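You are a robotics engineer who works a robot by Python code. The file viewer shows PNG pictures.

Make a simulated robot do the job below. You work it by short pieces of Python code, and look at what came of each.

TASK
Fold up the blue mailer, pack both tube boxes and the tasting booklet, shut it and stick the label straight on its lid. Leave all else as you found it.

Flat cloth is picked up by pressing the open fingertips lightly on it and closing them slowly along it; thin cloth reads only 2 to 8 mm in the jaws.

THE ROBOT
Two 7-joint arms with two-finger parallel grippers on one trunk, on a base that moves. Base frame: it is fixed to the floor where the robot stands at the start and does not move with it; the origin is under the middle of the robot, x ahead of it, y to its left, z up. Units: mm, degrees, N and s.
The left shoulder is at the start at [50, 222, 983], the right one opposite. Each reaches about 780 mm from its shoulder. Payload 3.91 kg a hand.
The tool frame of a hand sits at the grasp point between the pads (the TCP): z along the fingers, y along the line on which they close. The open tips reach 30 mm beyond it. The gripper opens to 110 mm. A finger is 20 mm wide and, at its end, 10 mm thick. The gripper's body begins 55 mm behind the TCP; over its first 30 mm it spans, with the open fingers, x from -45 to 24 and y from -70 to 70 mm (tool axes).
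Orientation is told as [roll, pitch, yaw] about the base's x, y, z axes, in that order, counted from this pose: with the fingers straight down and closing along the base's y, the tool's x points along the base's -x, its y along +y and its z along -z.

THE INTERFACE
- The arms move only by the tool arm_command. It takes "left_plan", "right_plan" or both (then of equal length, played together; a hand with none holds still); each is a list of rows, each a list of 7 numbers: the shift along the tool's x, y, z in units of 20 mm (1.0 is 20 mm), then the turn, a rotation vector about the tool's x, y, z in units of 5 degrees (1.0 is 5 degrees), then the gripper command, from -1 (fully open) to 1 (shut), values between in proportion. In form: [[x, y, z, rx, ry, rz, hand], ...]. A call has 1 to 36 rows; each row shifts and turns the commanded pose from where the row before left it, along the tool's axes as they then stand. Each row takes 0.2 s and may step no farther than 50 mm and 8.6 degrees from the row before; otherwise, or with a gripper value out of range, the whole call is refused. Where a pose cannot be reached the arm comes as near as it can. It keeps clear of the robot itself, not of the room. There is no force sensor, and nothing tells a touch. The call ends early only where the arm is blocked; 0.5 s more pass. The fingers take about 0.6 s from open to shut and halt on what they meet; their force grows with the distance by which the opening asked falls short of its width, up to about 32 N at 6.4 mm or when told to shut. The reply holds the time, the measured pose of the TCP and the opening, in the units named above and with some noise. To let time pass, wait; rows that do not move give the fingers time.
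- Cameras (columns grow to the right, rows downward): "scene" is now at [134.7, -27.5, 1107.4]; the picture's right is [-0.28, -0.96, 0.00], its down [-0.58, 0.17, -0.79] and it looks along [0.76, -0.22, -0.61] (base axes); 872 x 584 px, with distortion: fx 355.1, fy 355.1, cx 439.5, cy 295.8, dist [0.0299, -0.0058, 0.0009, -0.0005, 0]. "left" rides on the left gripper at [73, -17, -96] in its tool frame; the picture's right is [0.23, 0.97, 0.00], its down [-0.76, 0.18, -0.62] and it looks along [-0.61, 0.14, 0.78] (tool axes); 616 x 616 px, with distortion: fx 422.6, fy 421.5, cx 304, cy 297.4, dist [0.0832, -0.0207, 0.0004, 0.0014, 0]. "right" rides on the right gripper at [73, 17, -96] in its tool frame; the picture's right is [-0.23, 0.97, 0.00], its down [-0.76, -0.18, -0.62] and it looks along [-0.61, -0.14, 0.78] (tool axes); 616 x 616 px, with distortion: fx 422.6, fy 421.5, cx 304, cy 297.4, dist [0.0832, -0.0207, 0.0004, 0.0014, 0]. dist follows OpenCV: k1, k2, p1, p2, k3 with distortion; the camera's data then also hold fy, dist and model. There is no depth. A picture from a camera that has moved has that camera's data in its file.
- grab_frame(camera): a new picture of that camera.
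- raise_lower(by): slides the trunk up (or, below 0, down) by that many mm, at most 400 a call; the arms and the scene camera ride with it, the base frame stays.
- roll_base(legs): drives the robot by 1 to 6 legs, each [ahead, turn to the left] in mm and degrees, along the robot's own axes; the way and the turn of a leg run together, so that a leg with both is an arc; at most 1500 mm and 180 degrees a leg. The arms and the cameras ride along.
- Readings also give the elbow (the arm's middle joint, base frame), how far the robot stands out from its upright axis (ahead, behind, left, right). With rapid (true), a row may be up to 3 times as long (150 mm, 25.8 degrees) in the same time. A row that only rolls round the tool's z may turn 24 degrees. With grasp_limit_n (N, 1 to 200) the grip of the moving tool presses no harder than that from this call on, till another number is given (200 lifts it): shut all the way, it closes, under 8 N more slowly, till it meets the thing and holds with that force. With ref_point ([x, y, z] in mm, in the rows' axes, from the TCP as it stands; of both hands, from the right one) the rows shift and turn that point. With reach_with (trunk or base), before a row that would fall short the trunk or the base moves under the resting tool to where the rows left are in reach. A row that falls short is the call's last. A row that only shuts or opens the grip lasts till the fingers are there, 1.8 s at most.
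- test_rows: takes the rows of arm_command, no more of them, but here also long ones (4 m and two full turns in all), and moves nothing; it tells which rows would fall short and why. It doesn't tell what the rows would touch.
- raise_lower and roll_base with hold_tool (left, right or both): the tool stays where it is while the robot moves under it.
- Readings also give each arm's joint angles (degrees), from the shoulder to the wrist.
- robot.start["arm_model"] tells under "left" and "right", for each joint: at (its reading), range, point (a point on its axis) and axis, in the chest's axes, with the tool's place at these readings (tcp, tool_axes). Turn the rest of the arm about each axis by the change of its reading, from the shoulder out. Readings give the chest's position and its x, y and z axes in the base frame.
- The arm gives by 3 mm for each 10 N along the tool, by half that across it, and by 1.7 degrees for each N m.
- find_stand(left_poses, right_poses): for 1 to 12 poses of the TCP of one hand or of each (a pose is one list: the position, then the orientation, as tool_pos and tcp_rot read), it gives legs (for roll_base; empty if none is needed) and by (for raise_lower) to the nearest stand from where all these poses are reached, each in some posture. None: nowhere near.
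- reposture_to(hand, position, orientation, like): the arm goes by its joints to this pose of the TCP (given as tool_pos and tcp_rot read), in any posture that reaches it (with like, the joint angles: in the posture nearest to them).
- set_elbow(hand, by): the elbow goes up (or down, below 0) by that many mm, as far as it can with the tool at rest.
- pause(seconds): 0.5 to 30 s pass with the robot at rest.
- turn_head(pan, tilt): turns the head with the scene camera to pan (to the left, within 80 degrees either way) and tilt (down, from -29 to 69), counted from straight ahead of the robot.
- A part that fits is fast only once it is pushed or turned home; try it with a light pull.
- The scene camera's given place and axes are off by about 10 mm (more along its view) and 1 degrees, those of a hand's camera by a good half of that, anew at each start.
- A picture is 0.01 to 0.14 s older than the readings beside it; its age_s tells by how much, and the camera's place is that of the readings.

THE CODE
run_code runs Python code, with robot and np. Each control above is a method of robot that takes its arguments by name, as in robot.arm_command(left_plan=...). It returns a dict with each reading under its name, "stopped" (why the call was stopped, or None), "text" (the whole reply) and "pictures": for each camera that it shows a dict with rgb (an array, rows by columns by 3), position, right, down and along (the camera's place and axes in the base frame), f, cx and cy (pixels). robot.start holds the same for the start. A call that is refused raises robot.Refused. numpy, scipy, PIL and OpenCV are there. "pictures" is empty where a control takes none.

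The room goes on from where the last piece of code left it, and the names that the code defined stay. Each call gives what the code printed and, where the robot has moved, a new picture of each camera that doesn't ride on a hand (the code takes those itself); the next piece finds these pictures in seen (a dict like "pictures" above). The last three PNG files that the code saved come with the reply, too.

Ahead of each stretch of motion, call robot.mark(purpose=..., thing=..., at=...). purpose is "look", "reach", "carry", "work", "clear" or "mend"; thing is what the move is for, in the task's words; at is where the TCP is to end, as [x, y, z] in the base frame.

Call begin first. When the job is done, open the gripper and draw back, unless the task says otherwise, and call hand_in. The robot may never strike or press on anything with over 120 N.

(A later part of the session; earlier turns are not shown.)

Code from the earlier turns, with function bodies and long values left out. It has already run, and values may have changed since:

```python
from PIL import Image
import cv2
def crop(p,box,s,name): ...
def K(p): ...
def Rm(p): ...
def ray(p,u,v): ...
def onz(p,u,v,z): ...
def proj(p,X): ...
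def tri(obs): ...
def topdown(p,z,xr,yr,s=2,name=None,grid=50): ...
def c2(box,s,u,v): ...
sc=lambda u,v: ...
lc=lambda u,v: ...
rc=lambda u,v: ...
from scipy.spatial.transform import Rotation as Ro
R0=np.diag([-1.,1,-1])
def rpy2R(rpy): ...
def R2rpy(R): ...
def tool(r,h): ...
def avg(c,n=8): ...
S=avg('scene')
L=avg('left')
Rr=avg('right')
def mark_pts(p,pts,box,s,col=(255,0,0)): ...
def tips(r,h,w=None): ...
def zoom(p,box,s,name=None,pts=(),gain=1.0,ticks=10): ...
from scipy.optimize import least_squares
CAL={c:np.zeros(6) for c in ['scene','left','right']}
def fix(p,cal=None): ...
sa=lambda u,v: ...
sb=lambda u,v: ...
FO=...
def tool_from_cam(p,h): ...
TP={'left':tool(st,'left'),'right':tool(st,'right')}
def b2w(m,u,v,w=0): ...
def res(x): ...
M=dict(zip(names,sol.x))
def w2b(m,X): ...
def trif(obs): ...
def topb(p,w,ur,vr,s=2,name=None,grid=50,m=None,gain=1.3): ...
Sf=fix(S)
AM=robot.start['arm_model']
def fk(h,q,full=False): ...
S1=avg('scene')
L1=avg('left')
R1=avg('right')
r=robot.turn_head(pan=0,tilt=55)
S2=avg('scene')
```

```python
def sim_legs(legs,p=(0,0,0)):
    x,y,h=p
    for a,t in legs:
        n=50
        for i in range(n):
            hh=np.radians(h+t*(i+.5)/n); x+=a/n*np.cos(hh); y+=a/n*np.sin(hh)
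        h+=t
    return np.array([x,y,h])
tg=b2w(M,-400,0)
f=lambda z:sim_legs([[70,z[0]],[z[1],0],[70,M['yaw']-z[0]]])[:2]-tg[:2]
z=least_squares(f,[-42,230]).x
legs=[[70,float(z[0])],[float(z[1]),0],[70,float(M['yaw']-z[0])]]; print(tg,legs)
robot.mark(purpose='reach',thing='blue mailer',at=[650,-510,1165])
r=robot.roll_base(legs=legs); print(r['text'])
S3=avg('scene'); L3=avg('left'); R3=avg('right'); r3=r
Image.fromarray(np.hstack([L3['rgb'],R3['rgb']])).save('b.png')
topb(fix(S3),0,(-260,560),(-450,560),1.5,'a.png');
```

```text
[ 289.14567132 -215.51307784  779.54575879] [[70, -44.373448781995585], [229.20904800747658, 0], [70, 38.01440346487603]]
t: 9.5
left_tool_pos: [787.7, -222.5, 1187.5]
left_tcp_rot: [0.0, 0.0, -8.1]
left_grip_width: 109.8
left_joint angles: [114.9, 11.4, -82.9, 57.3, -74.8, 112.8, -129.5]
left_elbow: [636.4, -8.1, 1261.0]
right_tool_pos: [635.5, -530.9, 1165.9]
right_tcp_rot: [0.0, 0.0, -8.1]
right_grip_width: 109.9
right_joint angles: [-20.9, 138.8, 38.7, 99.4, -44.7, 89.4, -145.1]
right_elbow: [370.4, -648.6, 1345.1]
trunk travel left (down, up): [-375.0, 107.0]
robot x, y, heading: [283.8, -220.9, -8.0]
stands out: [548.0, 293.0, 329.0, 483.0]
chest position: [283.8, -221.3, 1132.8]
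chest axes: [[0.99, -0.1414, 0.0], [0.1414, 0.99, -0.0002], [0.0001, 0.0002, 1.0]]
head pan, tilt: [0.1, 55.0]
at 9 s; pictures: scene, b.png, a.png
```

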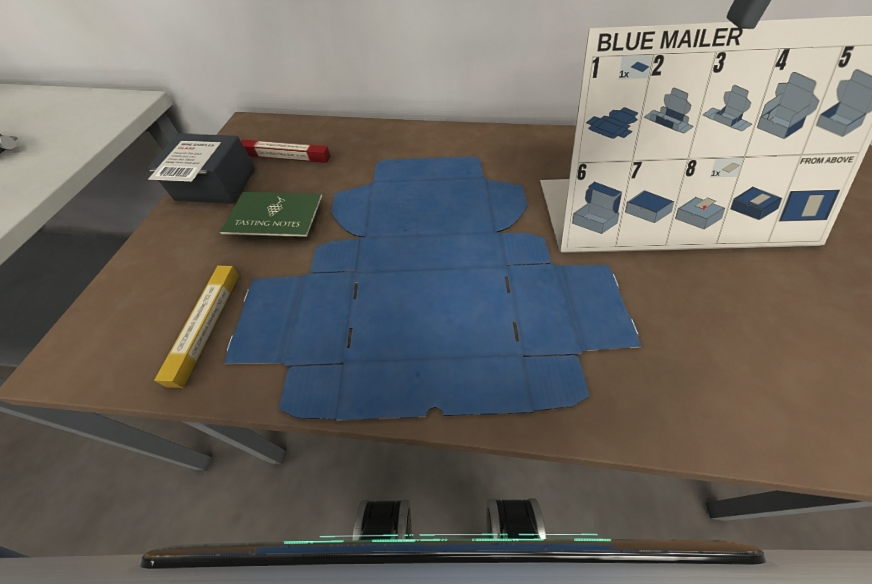

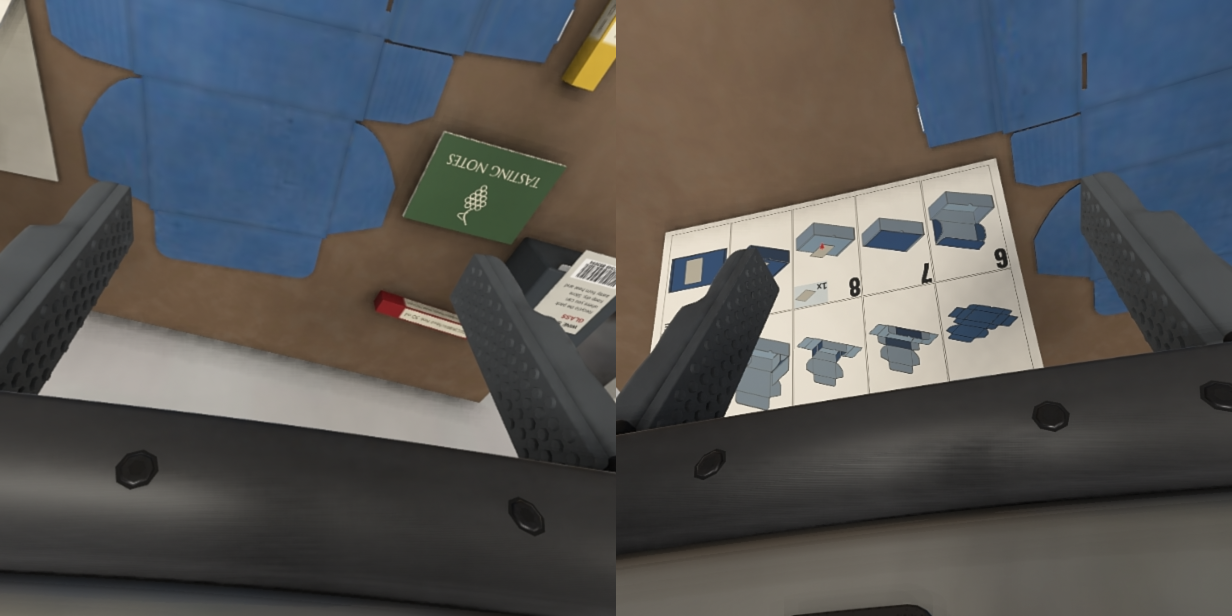

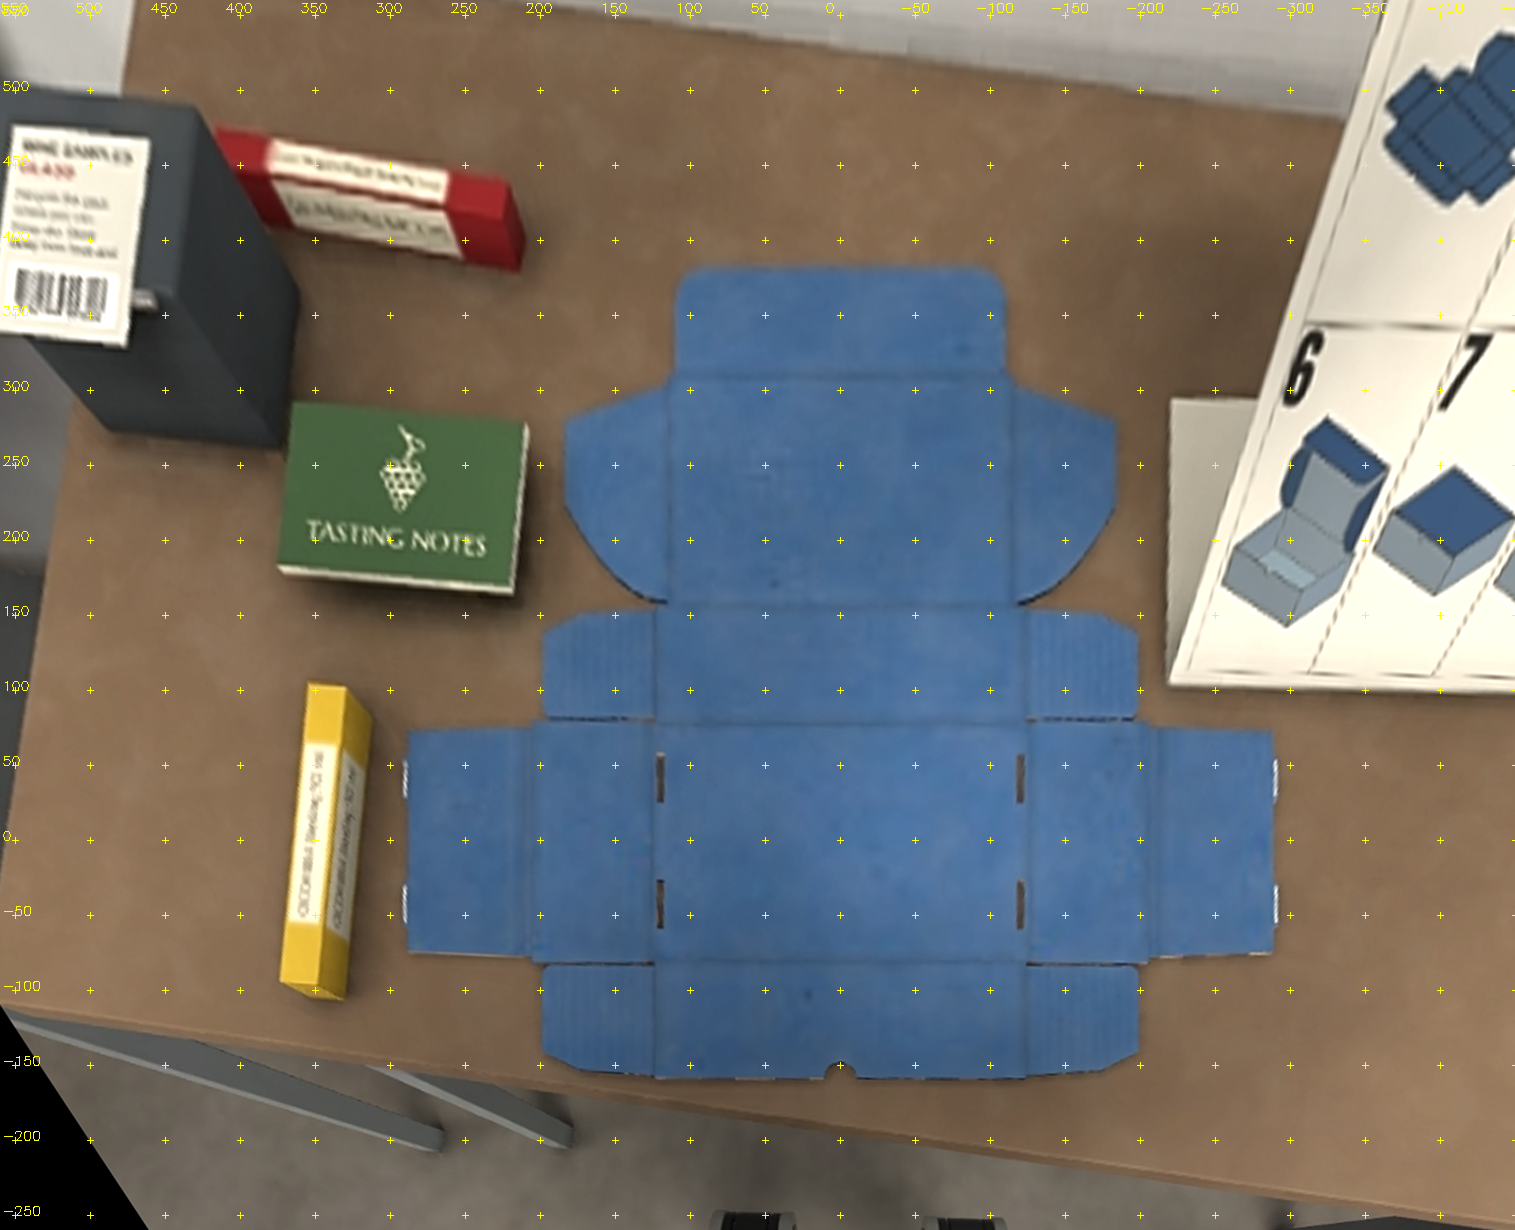

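```python
zoom(S3,(555,10,872,260),4.6,'a.png')
zoom(S3,(140,120,340,250),7,'b.png',gain=1.2)
# photometric refinement against a mosaic: match patches in top-down warps
views=[S,L,Rr,S1,L1,R1,S2,S3,L3,R3]
feat=[(su*42,sv*119.7) for su in(-1,1) for sv in(-1,1)]+[(su*42,sv*289) for su in(-1,1) for sv in(-1,1)]+[(-152,0),(-140,198),(-140,-198),(140,198),(140,-198),(81,200),(81,-200),(-81,200),(-81,-200),(157,120),(157,-120),(280,184),(280,-184),(305,113),(305,-113),(-73,287),(-73,-287),(73,287),(73,-287),(370,102),(370,-102)]
def chroma(im):
    im=im.astype(np.float32); return (im[...,2]-im[...,0])/(im.sum(2)+20)
def patch(p,u,v,h,s=3): return chroma(topb(p,0,(u-h,u+h),(v-h,v+h),s,None,0,gain=1))
MO=[]
ref=fix(S3)
for k,(u,v) in enumerate(feat):
    t=patch(ref,u,v,20)
    for i,p in enumerate(views):
        q=fix(p); uv=proj(q,b2w(M,u,v))[0]; H,W=p['rgb'].shape[:2]
        if not(25<uv[0]<W-25 and 25<uv[1]<H-25): continue
        c=cv2.matchTemplate(patch(q,u,v,26),t,cv2.TM_CCOEFF_NORMED); _,mx,_,(a,b)=cv2.minMaxLoc(c)
        if mx<0.88 or not(0<a<c.shape[1]-1 and 0<b<c.shape[0]-1): continue
        da=(c[b,a-1]-c[b,a+1])/(2*(c[b,a-1]-2*c[b,a]+c[b,a+1])); db=(c[b-1,a]-c[b+1,a])/(2*(c[b-1,a]-2*c[b,a]+c[b+1,a]))
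        du=-(b+db-18)/3; dv=-(a+da-18)/3
        MO.append((k,i,proj(q,b2w(M,u+du,v+dv))[0],du,dv))
for i in range(len(views)):
    d=np.array([m[3:] for m in MO if m[1]==i]); print(i,len(d),d.mean(0).round(1) if len(d) else '',d.std(0).round(1) if len(d) else '')
```

```text
0 27 [0.3 0.2] [1.6 0.7]
1 7 [ 1.5 -1. ] [0.3 0.3]
2 5 [0.2 0.2] [2.8 0.5]
3 29 [-0.7  0.5] [0.9 1. ]
4 12 [ 1.9 -1.4] [0.6 0.5]
5 16 [ 1.4 -1.8] [0.4 0.6]
6 29 [-0.2  0.3] [1.1 0.9]
7 29 [-0.  0.] [0. 0.]
8 12 [ 2.7 -1.3] [1.1 0.6]
9 9 [ 0.6 -0.7] [0.6 1.1]
at 9 s; pictures: a.png, b.png
```

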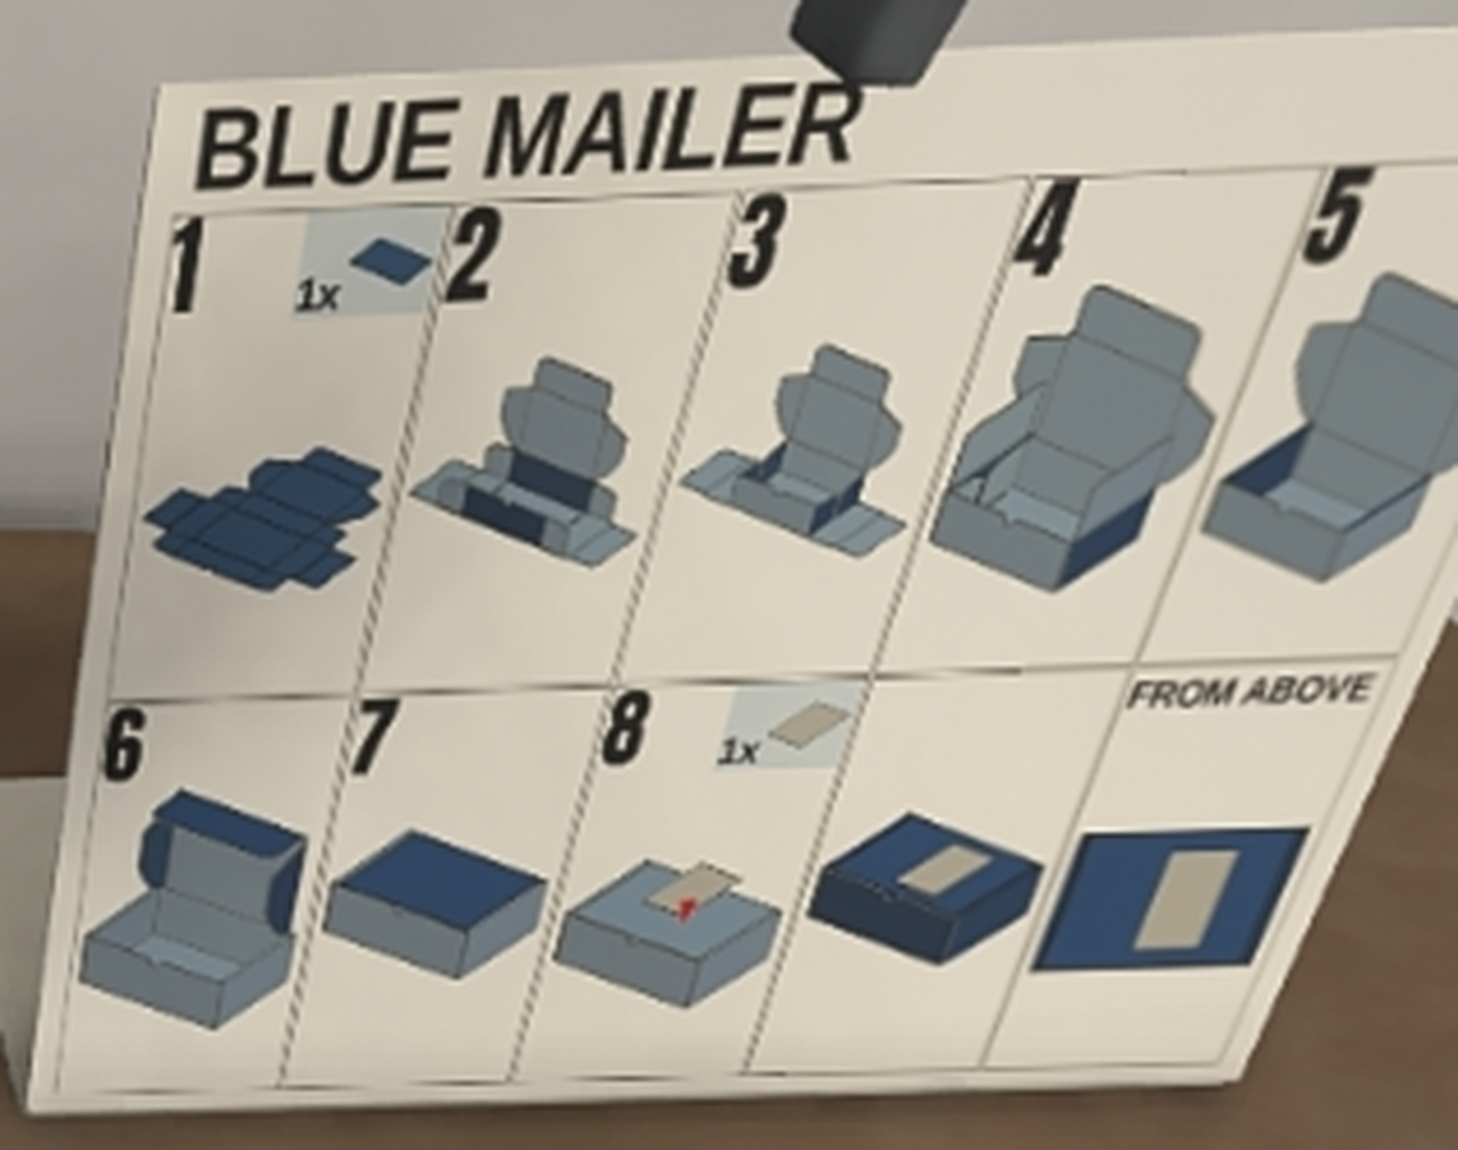

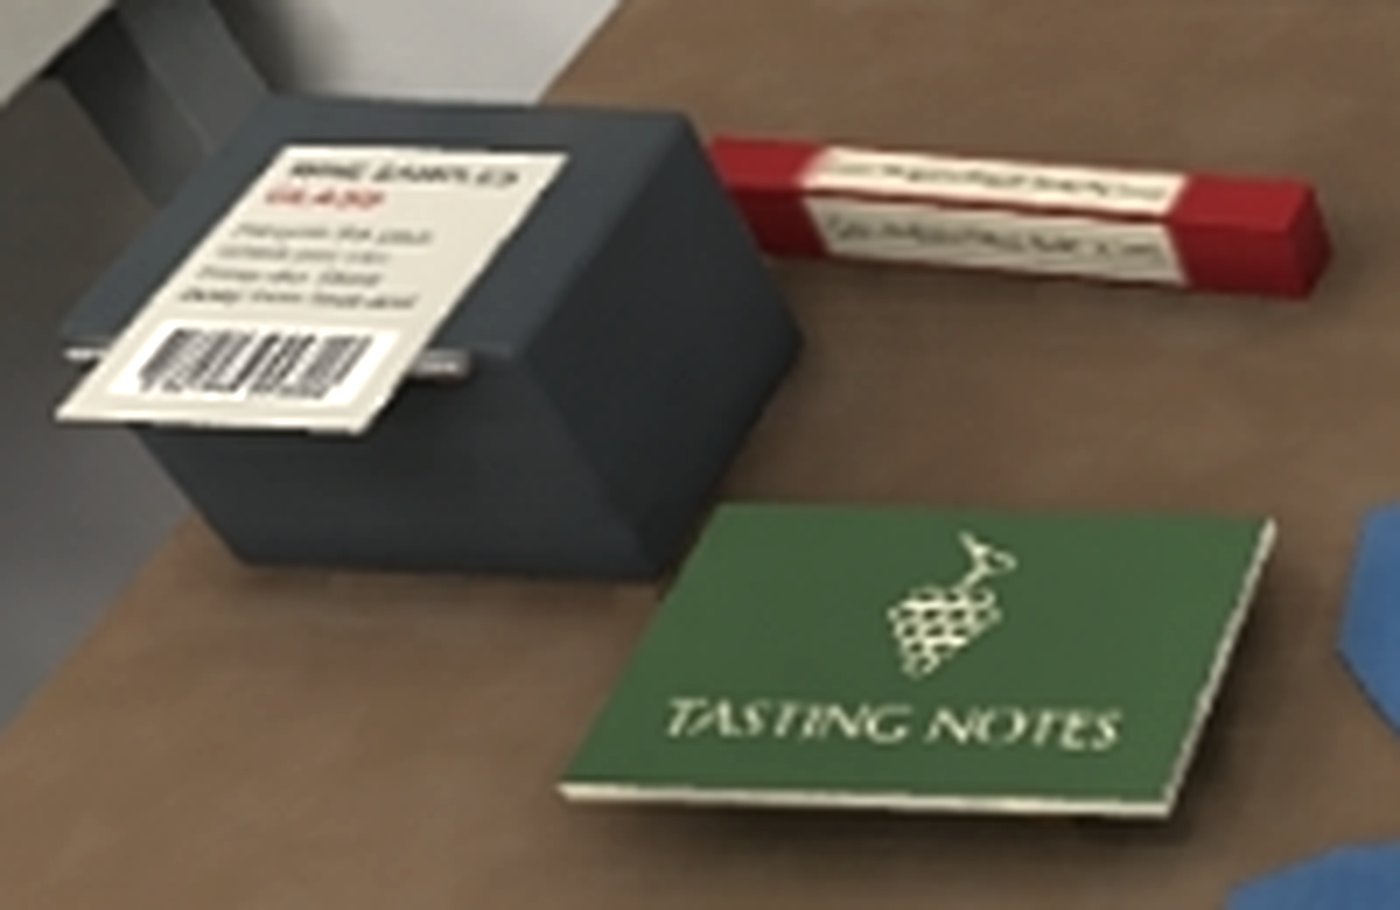

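```python
nv=len(views); nf=len(feat)
def res2(x):
    cal={c:x[6*i:6*i+6] for i,c in enumerate(['scene','left','right'])}
    z=x[18]; dv=x[19:19+3*nv].reshape(nv,3); F=x[19+3*nv:19+3*nv+2*nf].reshape(nf,2); dt=x[-6:].reshape(2,3)
    Q=[]
    for i,p in enumerate(views):
        q=fix(p,cal); q['position']=q['position']+dv[i]; Q.append(q)
    m=dict(M); m['z']=z; r=[]
    XW=b2w(m,F[:,0],F[:,1],np.zeros(nf)).T
    for i in range(nv):
        o=[mo for mo in MO if mo[1]==i]
        r+=list(((proj(Q[i],XW[[a[0] for a in o]])-np.array([a[2] for a in o]))/0.4).ravel())
    for h,sx,sy,(p,u,v) in FO:
        if p is S:
            t,R=TP[h]; t=t+dt[0 if h=='left' else 1]; q=Q[0]
        else:
            t,R=tool_from_cam(p,h); q=fix(p,cal)
        r+=list((proj(q,t+R@np.array([sx*9.7,sy*55,30]))[0]-(u,v))/1.0)
    r+=list(cal['scene']/[6,6,10,.7,.7,.7])+list(cal['left']/[3.5,3.5,5,.4,.4,.4])+list(cal['right']/[3.5,3.5,5,.4,.4,.4])
    r+=list(dv.ravel()/0.9)+list(dt.ravel()/0.9)+list((F-np.array(feat)).ravel()/10)
    return np.array(r)
x=np.r_[CAL['scene'],CAL['left'],CAL['right'],M['z'],np.zeros(3*nv),np.array(feat).ravel(),np.zeros(6)]
s2=least_squares(res2,x,loss='soft_l1'); x=s2.x
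print(x[:18].reshape(3,6).round(2),x[18],np.sqrt(np.diag(np.linalg.inv(s2.jac.T@s2.jac)))[:19].round(2)); print(x[19:19+3*nv].reshape(nv,3).round(1))
F=x[19+3*nv:19+3*nv+2*nf].reshape(nf,2); print((F-np.array(feat)).round(1).T); print(np.std(res2(x)))
```

```text
[[ 0.55  7.01 -4.59  0.1  -0.75  1.04]
 [ 1.35 -4.66  4.87 -0.56 -0.82  0.48]
 [ 1.35 -0.48 -1.76 -0.25 -0.04 -0.05]] 780.2720321059325 [1.   0.9  0.84 0.06 0.07 0.06 0.36 0.41 0.43 0.12 0.1  0.09 0.34 0.35
 0.42 0.1  0.1  0.07 0.87]
[[-0.4  0.1  0.1]
 [ 0.4 -0.   0.9]
 [ 0.7 -0.7  0.6]
 [-0.2  0.  -0.1]
 [-0.1  0.2  0.8]
 [ 0.   0.4 -0.3]
 [ 0.2 -0.1 -0.2]
 [ 0.3  0.1  0. ]
 [-0.7  0.5 -0.5]
 [-0.2 -0.2  0.9]]
[[ 0.3  0.4 -0.4 -0.4  0.7  0.4 -0.6  0.4  0.5  0.7  0.3  0.2 -0.3  0.4
  -0.3  0.4  0.2  0.8  0.4  0.6 -0.2  1.   1.1  0.2 -0.1  0.2 -0.4  1.4
   1.4]
 [ 0.4 -1.1  0.1 -1.2  0.9 -2.1  0.6 -1.9 -0.2 -1.3  1.2 -1.4  0.2 -1.3
   0.2 -1.4  1.  -0.5 -0.1 -1.5 -0.8 -0.9 -1.2 -2.   1.2 -1.9  0.7 -1.2
  -1.1]]
0.6355276277192357
at 9 s; pictures: none, as the robot has not moved
```

```python
for i,c in enumerate(['scene','left','right']): CAL[c]=x[6*i:6*i+6].copy()
M['z']=float(x[18])
topb(fix(S3),0,(-175,175),(-305,305),3,'a.png',grid=25,gain=1.5);
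zoom(L3,(360,110,616,360),5,'b.png',gain=1.2)
zoom(L1,(130,150,340,430),5,'c.png',gain=1.2);
```

```text
at 9 s; pictures: a.png, b.png, c.png
```

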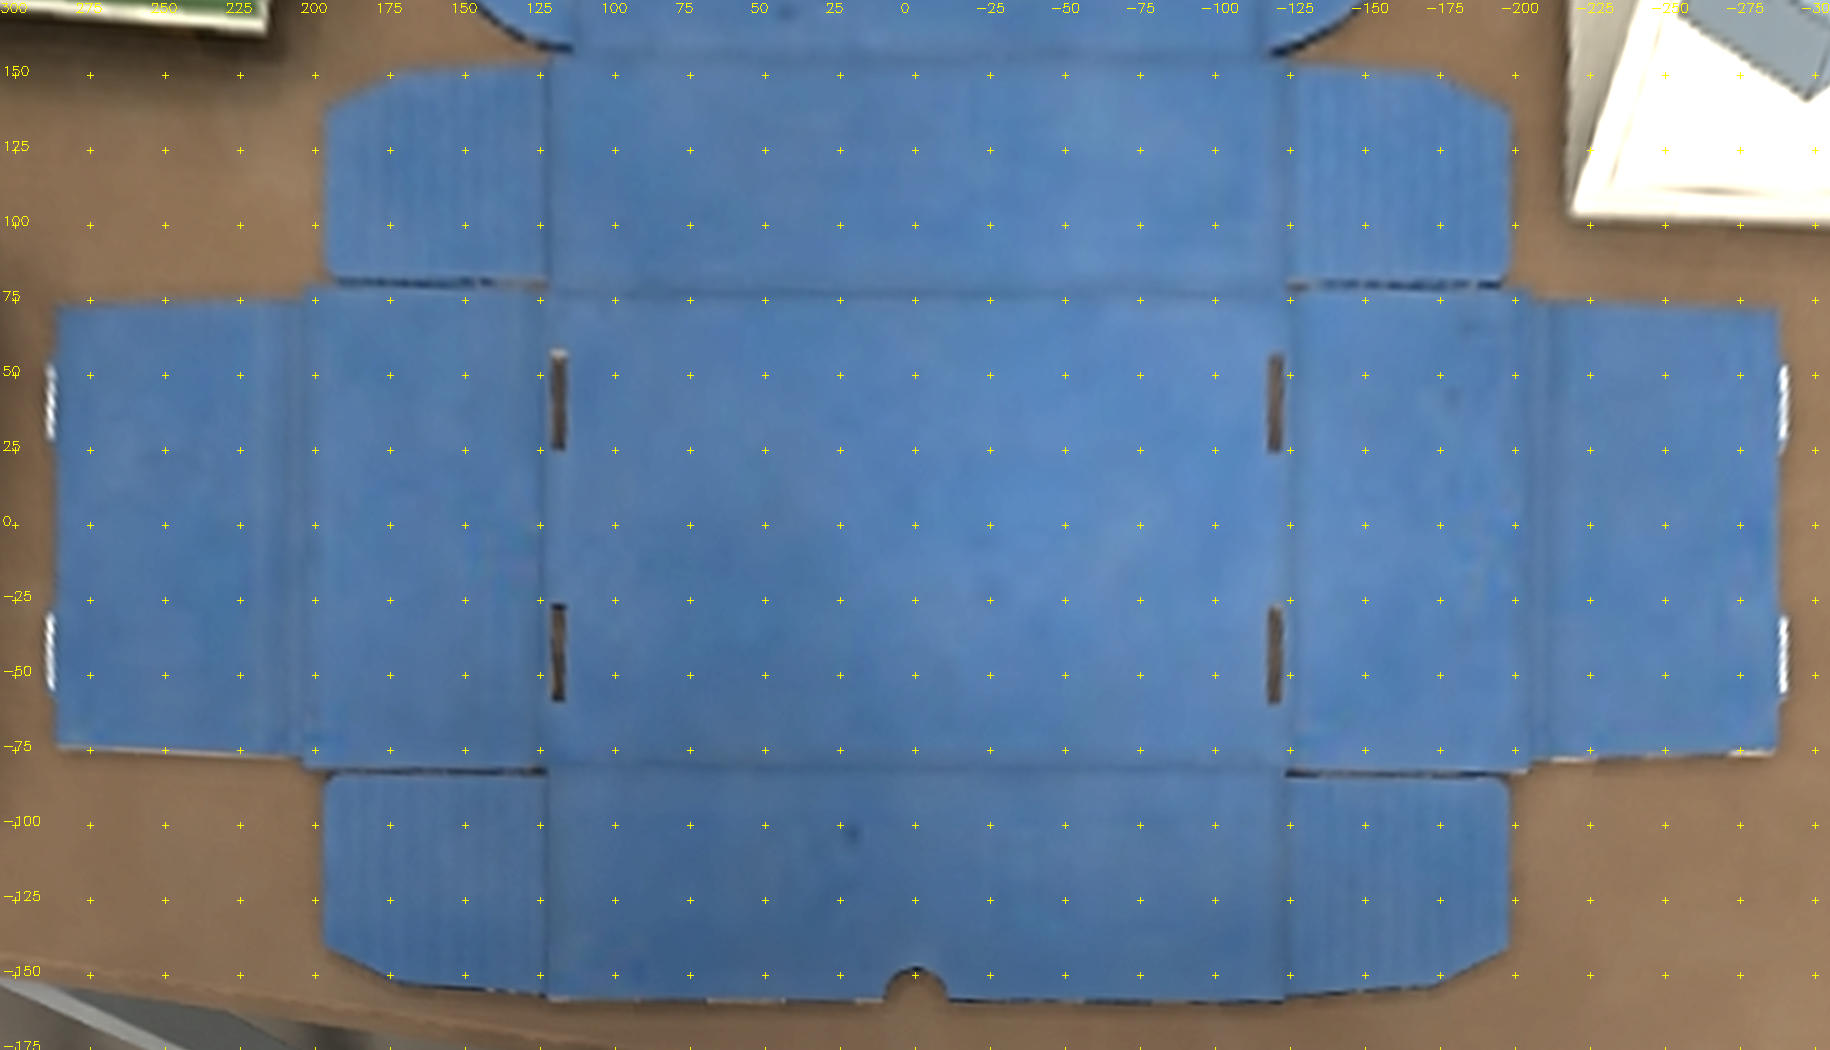

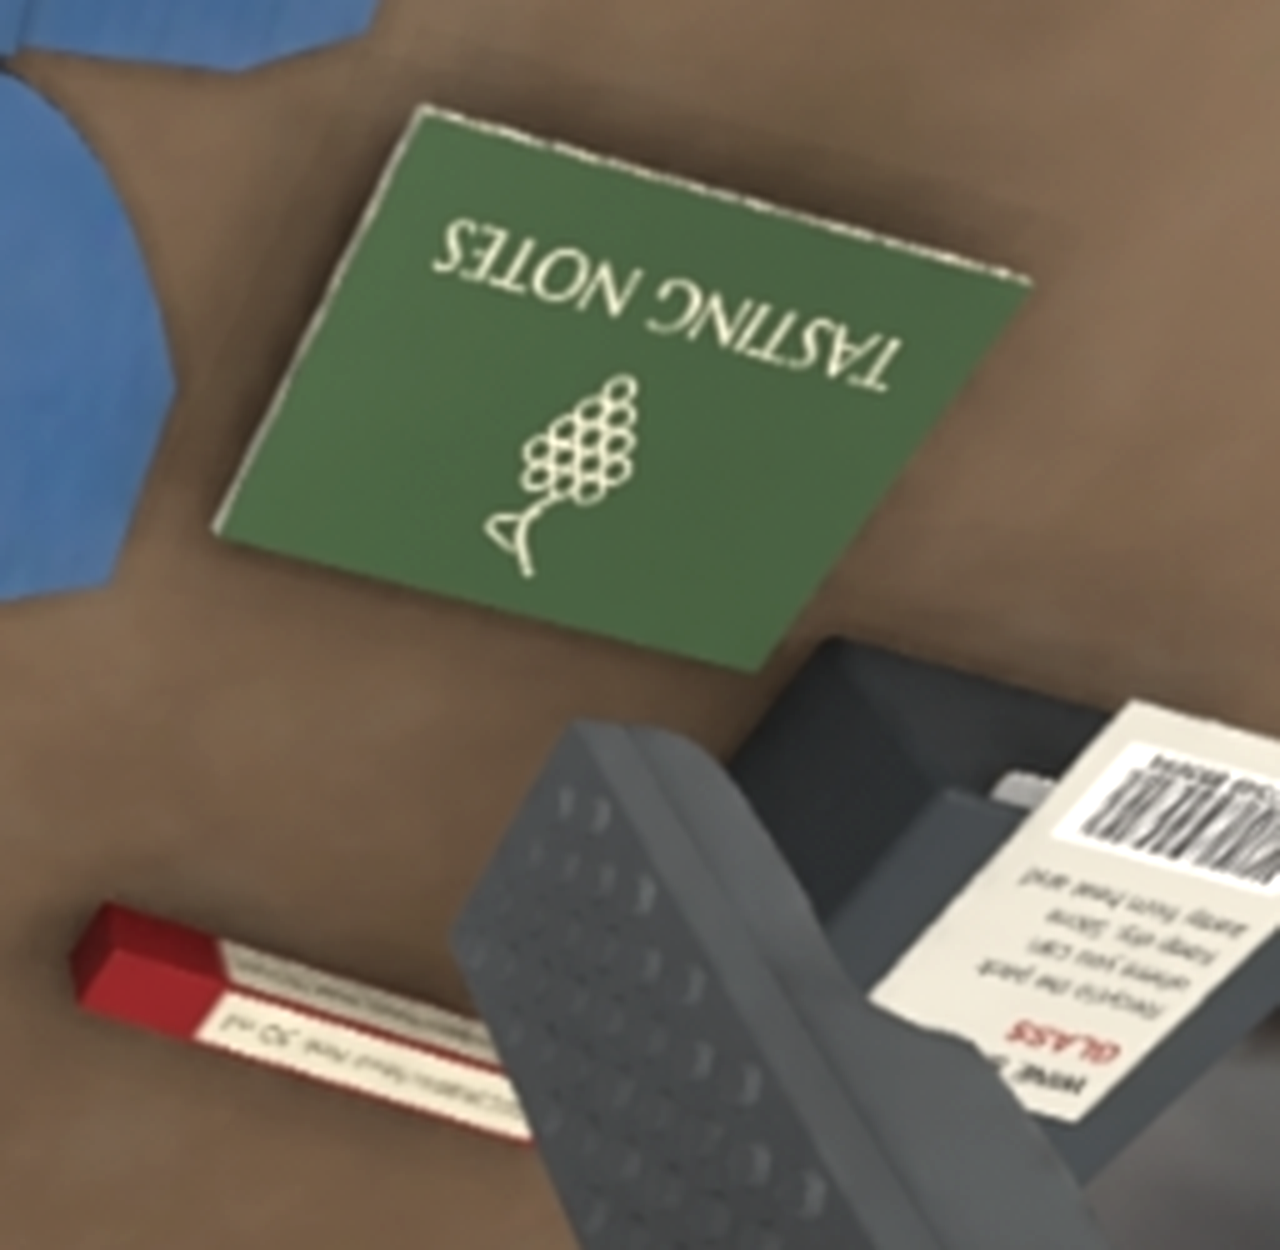

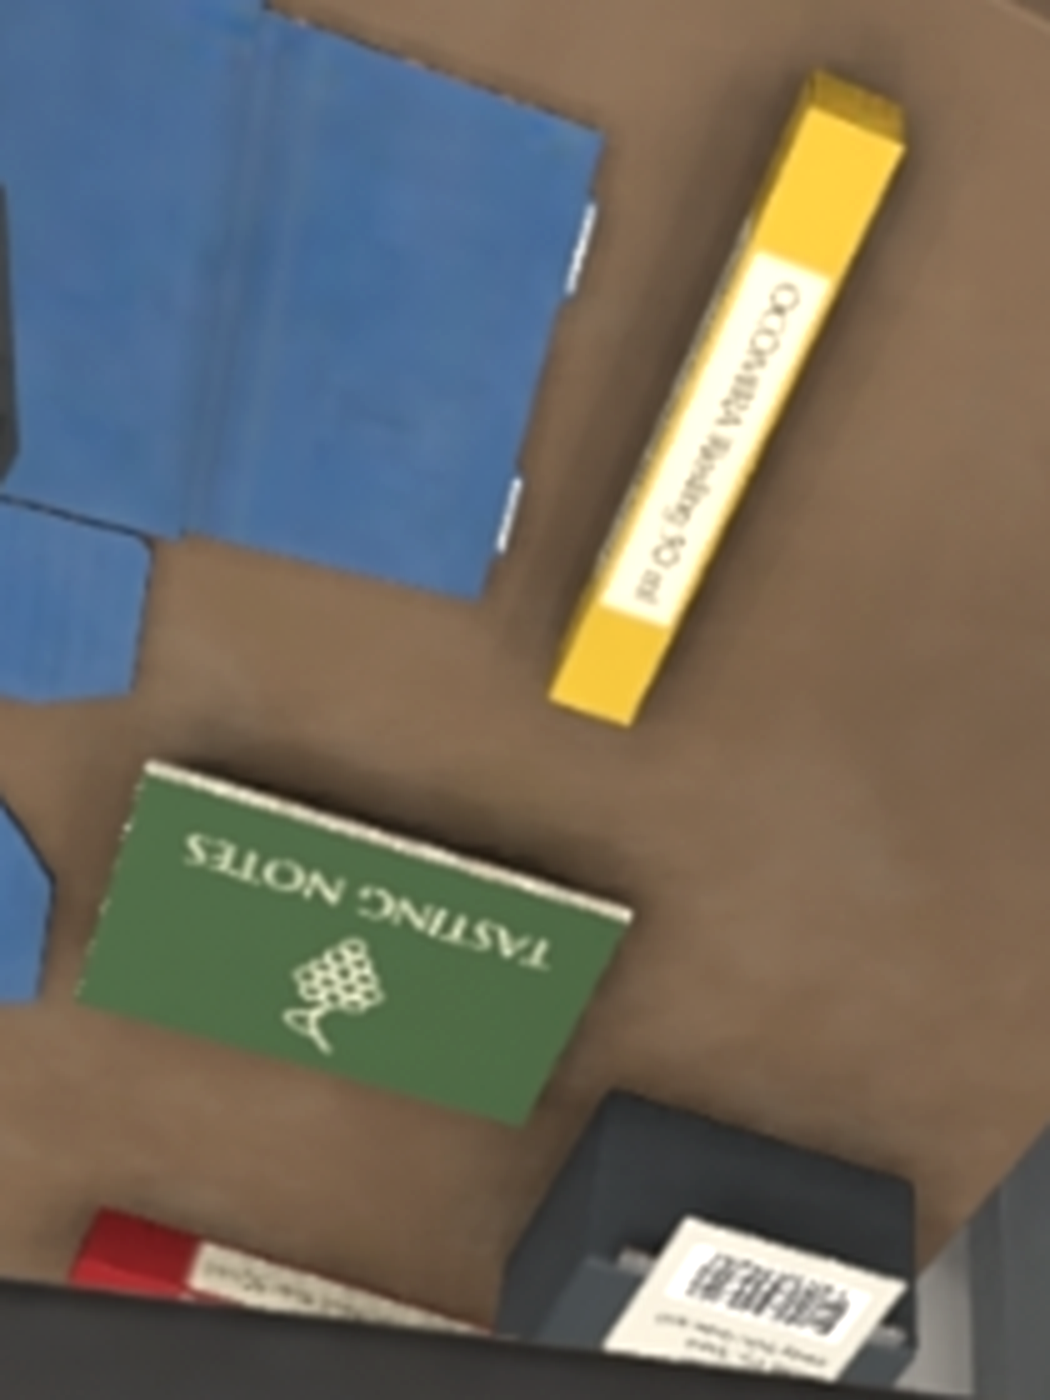

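```python
c=b2w(M,-1,-0.5); M['x'],M['y']=c[0],c[1]
M0=dict(M)
s3=lambda u,v:(S3,*c2((140,120),7,u,v)); l3=lambda u,v:(L3,*c2((360,110),5,u,v)); l1=lambda u,v:(L1,*c2((130,150),5,u,v))
print('book',trif([s3(1167,803),l3(425,110),l1(147,772)]),trif([s3(558,785),l3(1032,287),l1(631,922)]),trif([s3(720,503),l3(757,672),l1(524,1126)]),trif([s3(1268,519),l3(222,535),l1(78,998)]))
print('label',trif([s3(360,433),l3(1133,700),l1(688,1218)]),trif([s3(55,417),l1(906,1283)]),trif([s3(570,154),l3(868,997)]),trif([s3(288,146),l3(1077,1123)]))
print('disp top',trif([s3(515,357),l3(945,790),l1(578,1258)]),'bot',trif([s3(655,583),l3(830,636),l1(612,1090)]))
print('red',trif([s3(1308,297),l3(108,903),l1(103,1208)]),trif([s3(1288,222),l3(105,960),l1(88,1257)]),trif([s3(1311,178),l3(80,1002)]),trif([s3(1170,215),l3(228,990),l1(193,1283)]))
print('yellow',trif([l1(905,148),lc(1092,657),sc(44,366)]),trif([l1(810,106),lc(1008,625),sc(110,364)]),trif([l1(548,698),lc(785,1083),sc(210,140)]),trif([l1(629,727),lc(855,1102),sc(162,141)]))
print('card',trif([(S3,*c2((555,10),4.6,160,85)),(S2,0,0)][:1]+[(R3,1000-616+32,300)]) if 0 else '')
print('card TR',trif([(S,*c2((540,30),5,1028,80)),(S1,*c2((540,110),7,1216,90))]))
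print('card BL',w2b(M,onz(fix(S3),*c2((555,10),4.6,28,1112),778.5)),w2b(M,onz(fix(S3),*c2((555,10),4.6,1240,1082),778.5)))
for uu in (140,170,200): 
    o,d=ray(fix(S3),*c2((555,10),4.6,160,85)); a=w2b(M,o); b=w2b(M,o+d)-a; print('card TL',(a+b*(uu-a[0])/b[0]).round(0))
print(w2b(M,r3['chest position']),w2b(M,r3['left_tool_pos']),w2b(M,r3['right_tool_pos']))
```

```text
book (array([149. , 208.5,  20.3]), [0.7, 0.5, 0.2]) (array([163.4, 356.5,  20. ]), [0.3, 0.3, 0.3]) (array([267. , 346.4,  20.8]), [0.1, 0.6, 0.6]) (array([253.1, 199.7,  20. ]), [0.5, 1.1, 1.3])
label (array([233.4, 398.4,  70.9]), [0.5, 0.8, 0.7]) (array([241. , 472.7,  71.8]), [0.2, 0.2]) (array([308.5, 362.3,  96.9]), [3.5, 3.5]) (array([359.4, 463.3,  70.3]), [0.7, 0.7])
disp top (array([263.2, 371. ,  71. ]), [1.5, 1.4, 1.2]) bot (array([265. , 374.3,  -2.1]), [0.8, 0.7, 0.5])
red (array([388. , 215.2,  -3.8]), [0.5, 1.2, 0.7]) (array([395.3, 215.4,  14.5]), [1.6, 0.9, 2.0]) (array([406.6, 209.2,  22.9]), [0.3, 0.3]) (array([399.4, 252.7,  14.9]), [1.9, 1.3, 2.5])
yellow (array([-102. ,  353.4,   21.2]), [0.6, 0.8, 0.7]) (array([-103.8,  329.9,   20.1]), [0.2, 0.8, 0.9]) (array([ 84.1, 312.3,  21.2]), [0.6, 0.8, 0.3]) (array([ 86.9, 335.9,  21.1]), [0.4, 1.4, 1.3])
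card 
card TR (array([ 240.1, -636.7,  263.5]), [0.2, 0.2])
card BL [ 106.715834   -219.47015458   -1.77203211] [  95.97361321 -643.86138358   -1.77203211]
card TL [ 140. -177.  301.]
card TL [ 170. -189.  291.]
card TL [ 200. -200.  281.]
[-403.67183004   -5.8433961   352.52796789] [ 97.26075618  48.77522769 407.22796789] [ -19.84486811 -274.58474627  385.62796789]
at 9 s; pictures: none, as the robot has not moved
```

```python
from scipy.interpolate import PchipInterpolator
from scipy.spatial.transform import Slerp
from scipy.spatial import cKDTree
def Rz(a): return Ro.from_euler('z',a,degrees=True).as_matrix()
def Rx(a): return Ro.from_euler('x',a,degrees=True).as_matrix()
def Ry(a): return Ro.from_euler('y',a,degrees=True).as_matrix()
def ori(yaw=0,lu=0,lv=0):
    "hand down with yaw, then wrist leaned toward +u by lu and toward +v by lv (box frame)"
    return Rx(-lv)@Ry(lu)@Rz(yaw)@R0
def toW(p,R,m=None):
    m=m or M; return b2w(m,*p),Rz(m['yaw'])@R
def toB(p,R,m=None):
    m=m or M; return w2b(m,p),Rz(-m['yaw'])@R
def tip(p,R,off=(0,0,30)): return np.array(p,float)-R@np.array(off,float)
CMD={}
for h,pp in(('left',L3),('right',R3)):
    t,R=tool(r3,h); pc=np.array([73,-17 if h=='left' else 17,-96.])
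    CMD[h]=[(t+np.array(pp['position'])-R@pc)/2,R,110.]
LAST=r3
def interp(h,wps,start=None):
    "wps: (n rows, p(box), R(box), opening) -> list of world poses"
    p0,R0_,w0=start or CMD[h]
    ts=[0];ps=[p0];Rs=[R0_];ws=[w0]
    for n,p,R,w in wps:
        ts.append(ts[-1]+n)
        Rb=Rz(-M['yaw'])@Rs[-1] if R is None else R
        pb=w2b(M,ps[-1]) if p is None else p
        a,b=toW(pb,Rb); ps.append(a);Rs.append(b);ws.append(ws[-1] if w is None else w)
    T=np.array([-1]+ts+[ts[-1]+1]); t=np.arange(1,ts[-1]+1)
    P_=PchipInterpolator(T,np.array([ps[0]]+ps+[ps[-1]]))(t)
    RR=Slerp(ts,Ro.from_matrix(Rs))(t).as_matrix()
    return list(zip(P_,RR,np.interp(t,ts,ws)))
def rows_of(h,poses,start=None):
    p,R,w=start or CMD[h]; rows=[]
    for p2,R2,w2 in poses:
        d=R.T@(p2-p); rv=Ro.from_matrix(R.T@R2).as_rotvec(degrees=True)
        rows.append([*map(float,d/20),*map(float,rv/5),float(np.clip(1-2*w2/110,-1,1))]); p,R=p2,R2
    return rows
def boxpts(x,y,z,st=6):
    g=[np.linspace(a,b,max(2,int(abs(b-a)/st)+1)) for a,b in(x,y,z)]
    G=np.stack(np.meshgrid(*g,indexing='ij'),-1); m=np.zeros(G.shape[:3],bool)
    m[[0,-1]]=1;m[:,[0,-1]]=1;m[:,:,[0,-1]]=1; return G[m]
def handboxes(h,w):
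    w=max(w,0); B={}
    for s in(-1,1):
        B['tip%+d'%s]=((-10,10),sorted((s*w/2,s*(w/2+10))),(3,30)); B['fin%+d'%s]=((-10,10),sorted((s*w/2,s*(w/2+15))),(-55,3))
    yy=max(60,w/2+15); B['rail']=((-45,24),(-yy,yy),(-85,-55)); B['body']=((-45,35),(-60,60),(-135,-85))
    cy=-17 if h=='left' else 17
    B['cam']=((45,100),(cy-25,cy+25),(-128,-82)); B['wrist']=((-48,48),(-48,48),(-235,-135)); return B
def handpts(h,p,R,w,st=6): return {k:boxpts(*b,st=st if k[:3] in('tip','fin') else 8)@R.T+p for k,b in handboxes(h,w).items()}
def handgap(a,b):
    A=handpts('left',*a);B=handpts('right',*b); best=(1e9,)
    for kb,q in B.items():
        T=cKDTree(q)
        for ka,p in A.items():
            d=T.query(p)[0].min()
            if d<best[0]: best=(round(d),ka,kb)
    return best
def plan(left=None,right=None):
    Q={h:(interp(h,w) if len(w[0])==4 else w) for h,w in(('left',left),('right',right)) if w}
    n=max(len(q) for q in Q.values())
    for h in Q: Q[h]=Q[h]+[Q[h][-1]]*(n-len(Q[h]))
    return Q
def check(Q,gap=True,test=True):
    kw={}
    for h,q in Q.items():
        rw=np.array(rows_of(h,q)); kw[h+'_plan']=rw.tolist()
        print(h,len(rw),'max step %.1f mm %.1f deg'%(np.linalg.norm(rw[:,:3],axis=1).max()*20,np.linalg.norm(rw[:,3:6],axis=1).max()*5))
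    if gap:
        n=len(q); g=[(handgap(*[Q[h][i] if h in Q else CMD[h] for h in('left','right')]),i) for i in range(n)]; print('hand gap',min(g),'end',g[-1])
    if test: print(robot.test_rows(**{k:v[:36] for k,v in kw.items()})['text'])
def state(r=None):
    r=r or LAST
    for h in('left','right'):
        t,R=tool(r,h); c,Rc,w=CMD[h]
        print(h,'tcp',w2b(M,t).round(1),'err',(w2b(M,t)-w2b(M,c)).round(1),'rot err',(Rz(-M['yaw'])@Ro.from_matrix(R@Rc.T).as_rotvec(degrees=True)).round(1),'w',r[h+'_grip_width'],'q',np.round(r[h+'_joint angles']).astype(int).tolist(),'elbow',w2b(M,r[h+'_elbow']).round(0))
    print('t',r['t'],'stopped',r['stopped'],'chest',w2b(M,r['chest position']).round(0))
LOG=[]
def run(Q,purpose,thing,free=(),who=None,**kw):
    global LAST
    who=who or list(Q)[0]
    robot.mark(purpose=purpose,thing=thing,at=[round(float(a),1) for a in Q[who][-1][0]])
    n=len(Q[who])
    for i in range(0,n,36):
        r=robot.arm_command(**{h+'_plan':rows_of(h,q[i:i+36]) for h,q in Q.items()},**kw); LAST=r; LOG.append(r)
        for h,q in Q.items(): CMD[h]=list(q[i:i+36][-1])
        if r['stopped']: print(r['text']); break
    state(r)
    if not r['stopped']:
        for h in free: CMD[h][0]=CMD[h][0]+0.35*(tool(r,h)[0]-CMD[h][0])
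    return r
RL=ori(90,lu=-2.5); RH=ori(-90,lv=-20)
# left: outer finger (tool +y) pad edge; right: low edge of the fingertips
pL=tip((-161,55,25),RL,(0,50,30)); pH=tip((25,-85,20),RH,(-10,0,30))
print(pL,pH)
Q=plan(left=[(7,(-50,70,240),ori(50),105),(7,pL,RL,100)],right=[(7,(0,-215,250),ori(-48,lv=-10),85),(7,pH,RH,60)])
check(Q)
```

```text
[-112.35617054   55.           57.15241602] [ 25.         -85.86367809  51.61098006]
left 14 max step 42.6 mm 7.4 deg
right 14 max step 45.4 mm 6.8 deg
hand gap ((54, 'cam', 'body'), 13) end ((54, 'cam', 'body'), 13)
right hand would fall short: row 11, 12, 13, 14 (row 11: joint 1, 2 at its end (1 is at the shoulder); short by 5.0 mm and 1.0 degrees; another posture of the arm reaches the last pose; with reach_with the robot looks for a place from which the rows are in reach)
at 9 s; pictures: scene
```

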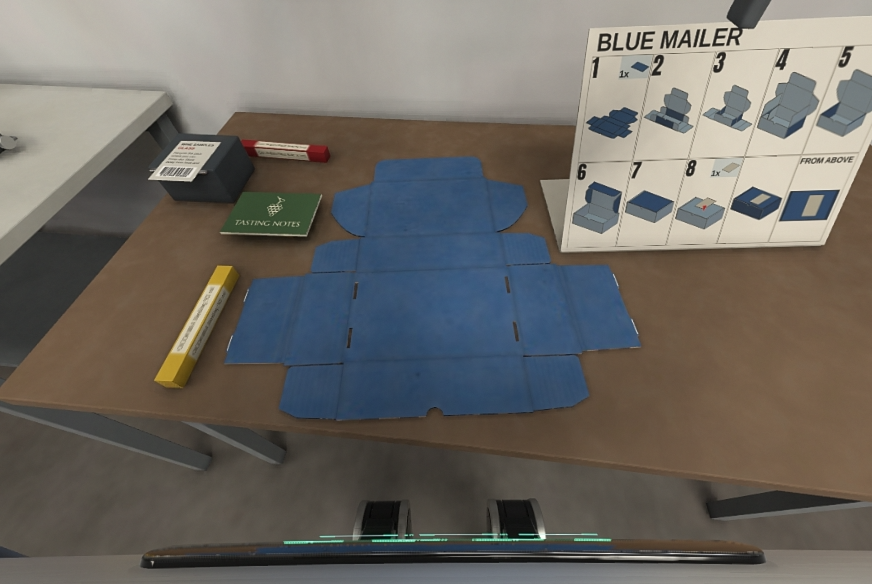

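```python
def chest(r=None):
    r=r or LAST; return np.array(r['chest position'],float),np.array(r['chest axes'],float).T
def fkB(h,q,r=None):
    c,A=chest(r); t,R,pts,_=fk(h,q,True); p,Rb=toB(c+A@t,A@R); return p,Rb,np.array([w2b(M,c+A@x) for x in pts])
LIM=np.array(AM['left']['range'])
def ik(h,p,R,q0,wq=0.02,ch=None):
    c,A=ch or chest(); pw,Rw=toW(p,R); pt=A.T@(pw-c); Rt=A.T@Rw; q0=np.array(q0,float)
    def f(q):
        t,Rr_=fk(h,q); return np.r_[t-pt,3*Ro.from_matrix(Rr_@Rt.T).as_rotvec(degrees=True),wq*(q-q0)]
    s=least_squares(f,np.clip(q0,LIM[:,0]+1.1,LIM[:,1]-1.1),bounds=(LIM[:,0]+1,LIM[:,1]-1)); return s.x,float(np.linalg.norm(s.fun[:6]))
qr=np.array(LAST['right_joint angles'])
pH2=pH+[0,-25,90]
for q0 in ([40,20,20,80,0,60,-60],[60,40,60,80,-60,60,-60],[90,45,90,80,-90,80,-90],[20,60,40,90,-40,60,-60],[0,90,0,90,0,60,-90]):
    q,e=ik('right',pH2,RH,q0); print(q.round(0),round(e,1),'elbow',fkB('right',q)[2][3].round(0))
    print('   ',[fkB('right',qr+(q-qr)*s)[0].round(0).tolist() for s in (.2,.4,.6,.8)])
print(fkB('right',qr)[0],fkB('left',LAST['left_joint angles'])[0])
```

```text
[  55.   32.  -50.  104. -104.   97.  -33.] 0.0 elbow [-146. -383.  214.]
    [[-41.0, -405.0, 354.0], [-54.0, -449.0, 264.0], [-30.0, -394.0, 172.0], [10.0, -266.0, 129.0]]
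[  46.   24.  -37.  104. -114.  108.  -36.] 0.0 elbow [-154. -348.  173.]
    [[-43.0, -408.0, 352.0], [-59.0, -454.0, 257.0], [-38.0, -401.0, 161.0], [3.0, -273.0, 118.0]]
[  42.   19.  -30.  104. -120.  114.  -40.] 0.0 elbow [-159. -321.  152.]
    [[-44.0, -411.0, 350.0], [-62.0, -459.0, 252.0], [-42.0, -406.0, 154.0], [1.0, -276.0, 110.0]]
[  49.   28.  -42.  104. -110.  104.  -35.] 0.0 elbow [-151. -362.  187.]
    [[-42.0, -407.0, 353.0], [-57.0, -452.0, 260.0], [-35.0, -398.0, 166.0], [6.0, -271.0, 122.0]]
[-65. 146.  51. 105. -60.  45. -40.] 3.8 elbow [-129. -390.  449.]
    [[8.0, -248.0, 337.0], [26.0, -220.0, 287.0], [35.0, -187.0, 236.0], [34.0, -151.0, 187.0]]
[ -19.82069217 -273.41574446  385.31995194] [ 97.86049637  49.37534516 405.44566336]
at 9 s; pictures: none, as the robot has not moved
```

```python
def repost(h,p,R,like,purpose,thing):
    global LAST
    pw,Rw=toW(p,R); robot.mark(purpose=purpose,thing=thing,at=[round(float(a),1) for a in pw])
    r=robot.reposture_to(hand=h,position=[float(a) for a in pw],orientation=[float(a) for a in R2rpy(Rw)],like=[float(a) for a in like]); LAST=r; LOG.append(r)
    if not r['stopped']: CMD[h][0],CMD[h][1]=pw,Rw
    state(r); return r
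pH2=pH+[0,-20,70]
q,e=ik('right',pH2,RH,[70,45,-75,100,-80,80,-30]); print(q.round(0),e,fkB('right',q)[2][3].round(0))
print([fkB('right',qr+(q-qr)*s)[0].round(0).tolist() for s in (.2,.4,.6,.8)])
r=repost('right',pH2,RH,q,'reach','blue mailer (hold its base down)')
```

```text
[ 73.  40. -78. 104. -93.  77. -30.] 0.0024551170900667953 [-134. -411.  284.]
[[-38.0, -409.0, 354.0], [-45.0, -447.0, 261.0], [-13.0, -377.0, 170.0], [22.0, -241.0, 128.0]]
left tcp [ 97.2  48.6 407.3] err [-0.2  0.   0.5] rot err [0. 0. 0.] w 109.8 q [115, 12, -83, 58, -75, 113, -129] elbow [-77. 245. 481.]
right tcp [  24.9 -105.3  121.5] err [-0.1  0.6 -0.1] rot err [-0.   0.   0.2] w 109.9 q [72, 39, -77, 104, -94, 77, -30] elbow [-134. -414.  280.]
t 13.6 stopped None chest [-404.   -7.  354.]
at 14 s; pictures: scene
```

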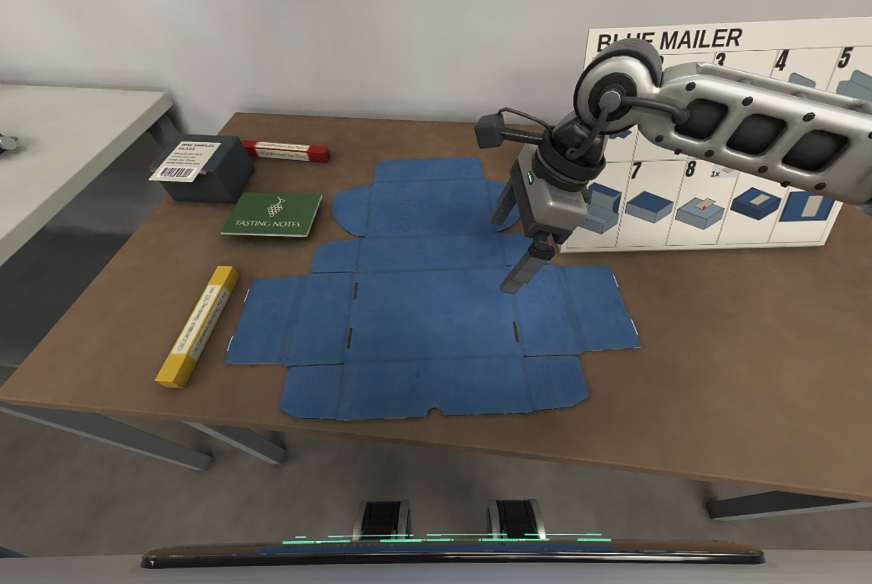

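```python
def line3(im,p,A,B,box,s,col):
    uv=proj(p,np.linspace(A,B,6))
    if (uv<-5000).any(): return
    uv=(uv-np.array(box[:2])+.5)*s-.5
    cv2.polylines(im,[np.round(uv*4).astype(np.int32)],False,col,1,cv2.LINE_AA,2)
def drawhand(im,p,h,t,R,w,box,s):
    import itertools
    for k,b in handboxes(h,w).items():
        C=np.array(list(itertools.product(*b)),float)
        for i in range(8):
            for j in (1,2,4):
                if not i&j: line3(im,p,t+R@C[i],t+R@C[i|j],box,s,(255,60,60))
Sx=avg('scene',4); box=(440,20,720,310)
im=zoom(Sx,box,4); im0=im.copy(); drawhand(im,fix(Sx),'right',*CMD['right'],box,4); Image.fromarray(np.hstack([im0,im])).save('a.png')
pL=tip((-162,55,14),RL,(0,50,30)); pH=tip((25,-85,-6),RH,(-10,0,30))
Q=plan(left=[(7,(-55,75,230),ori(52),105),(7,pL,RL,100)],right=[(5,pH+[0,0,14],RH,60),(3,pH,RH,60)])
check(Q)
```

```text
left 14 max step 44.8 mm 7.7 deg
right 14 max step 23.4 mm 0.0 deg
hand gap ((56, 'cam', 'body'), 13) end ((56, 'cam', 'body'), 13)
every row is in reach
at 14 s; pictures: scene
```

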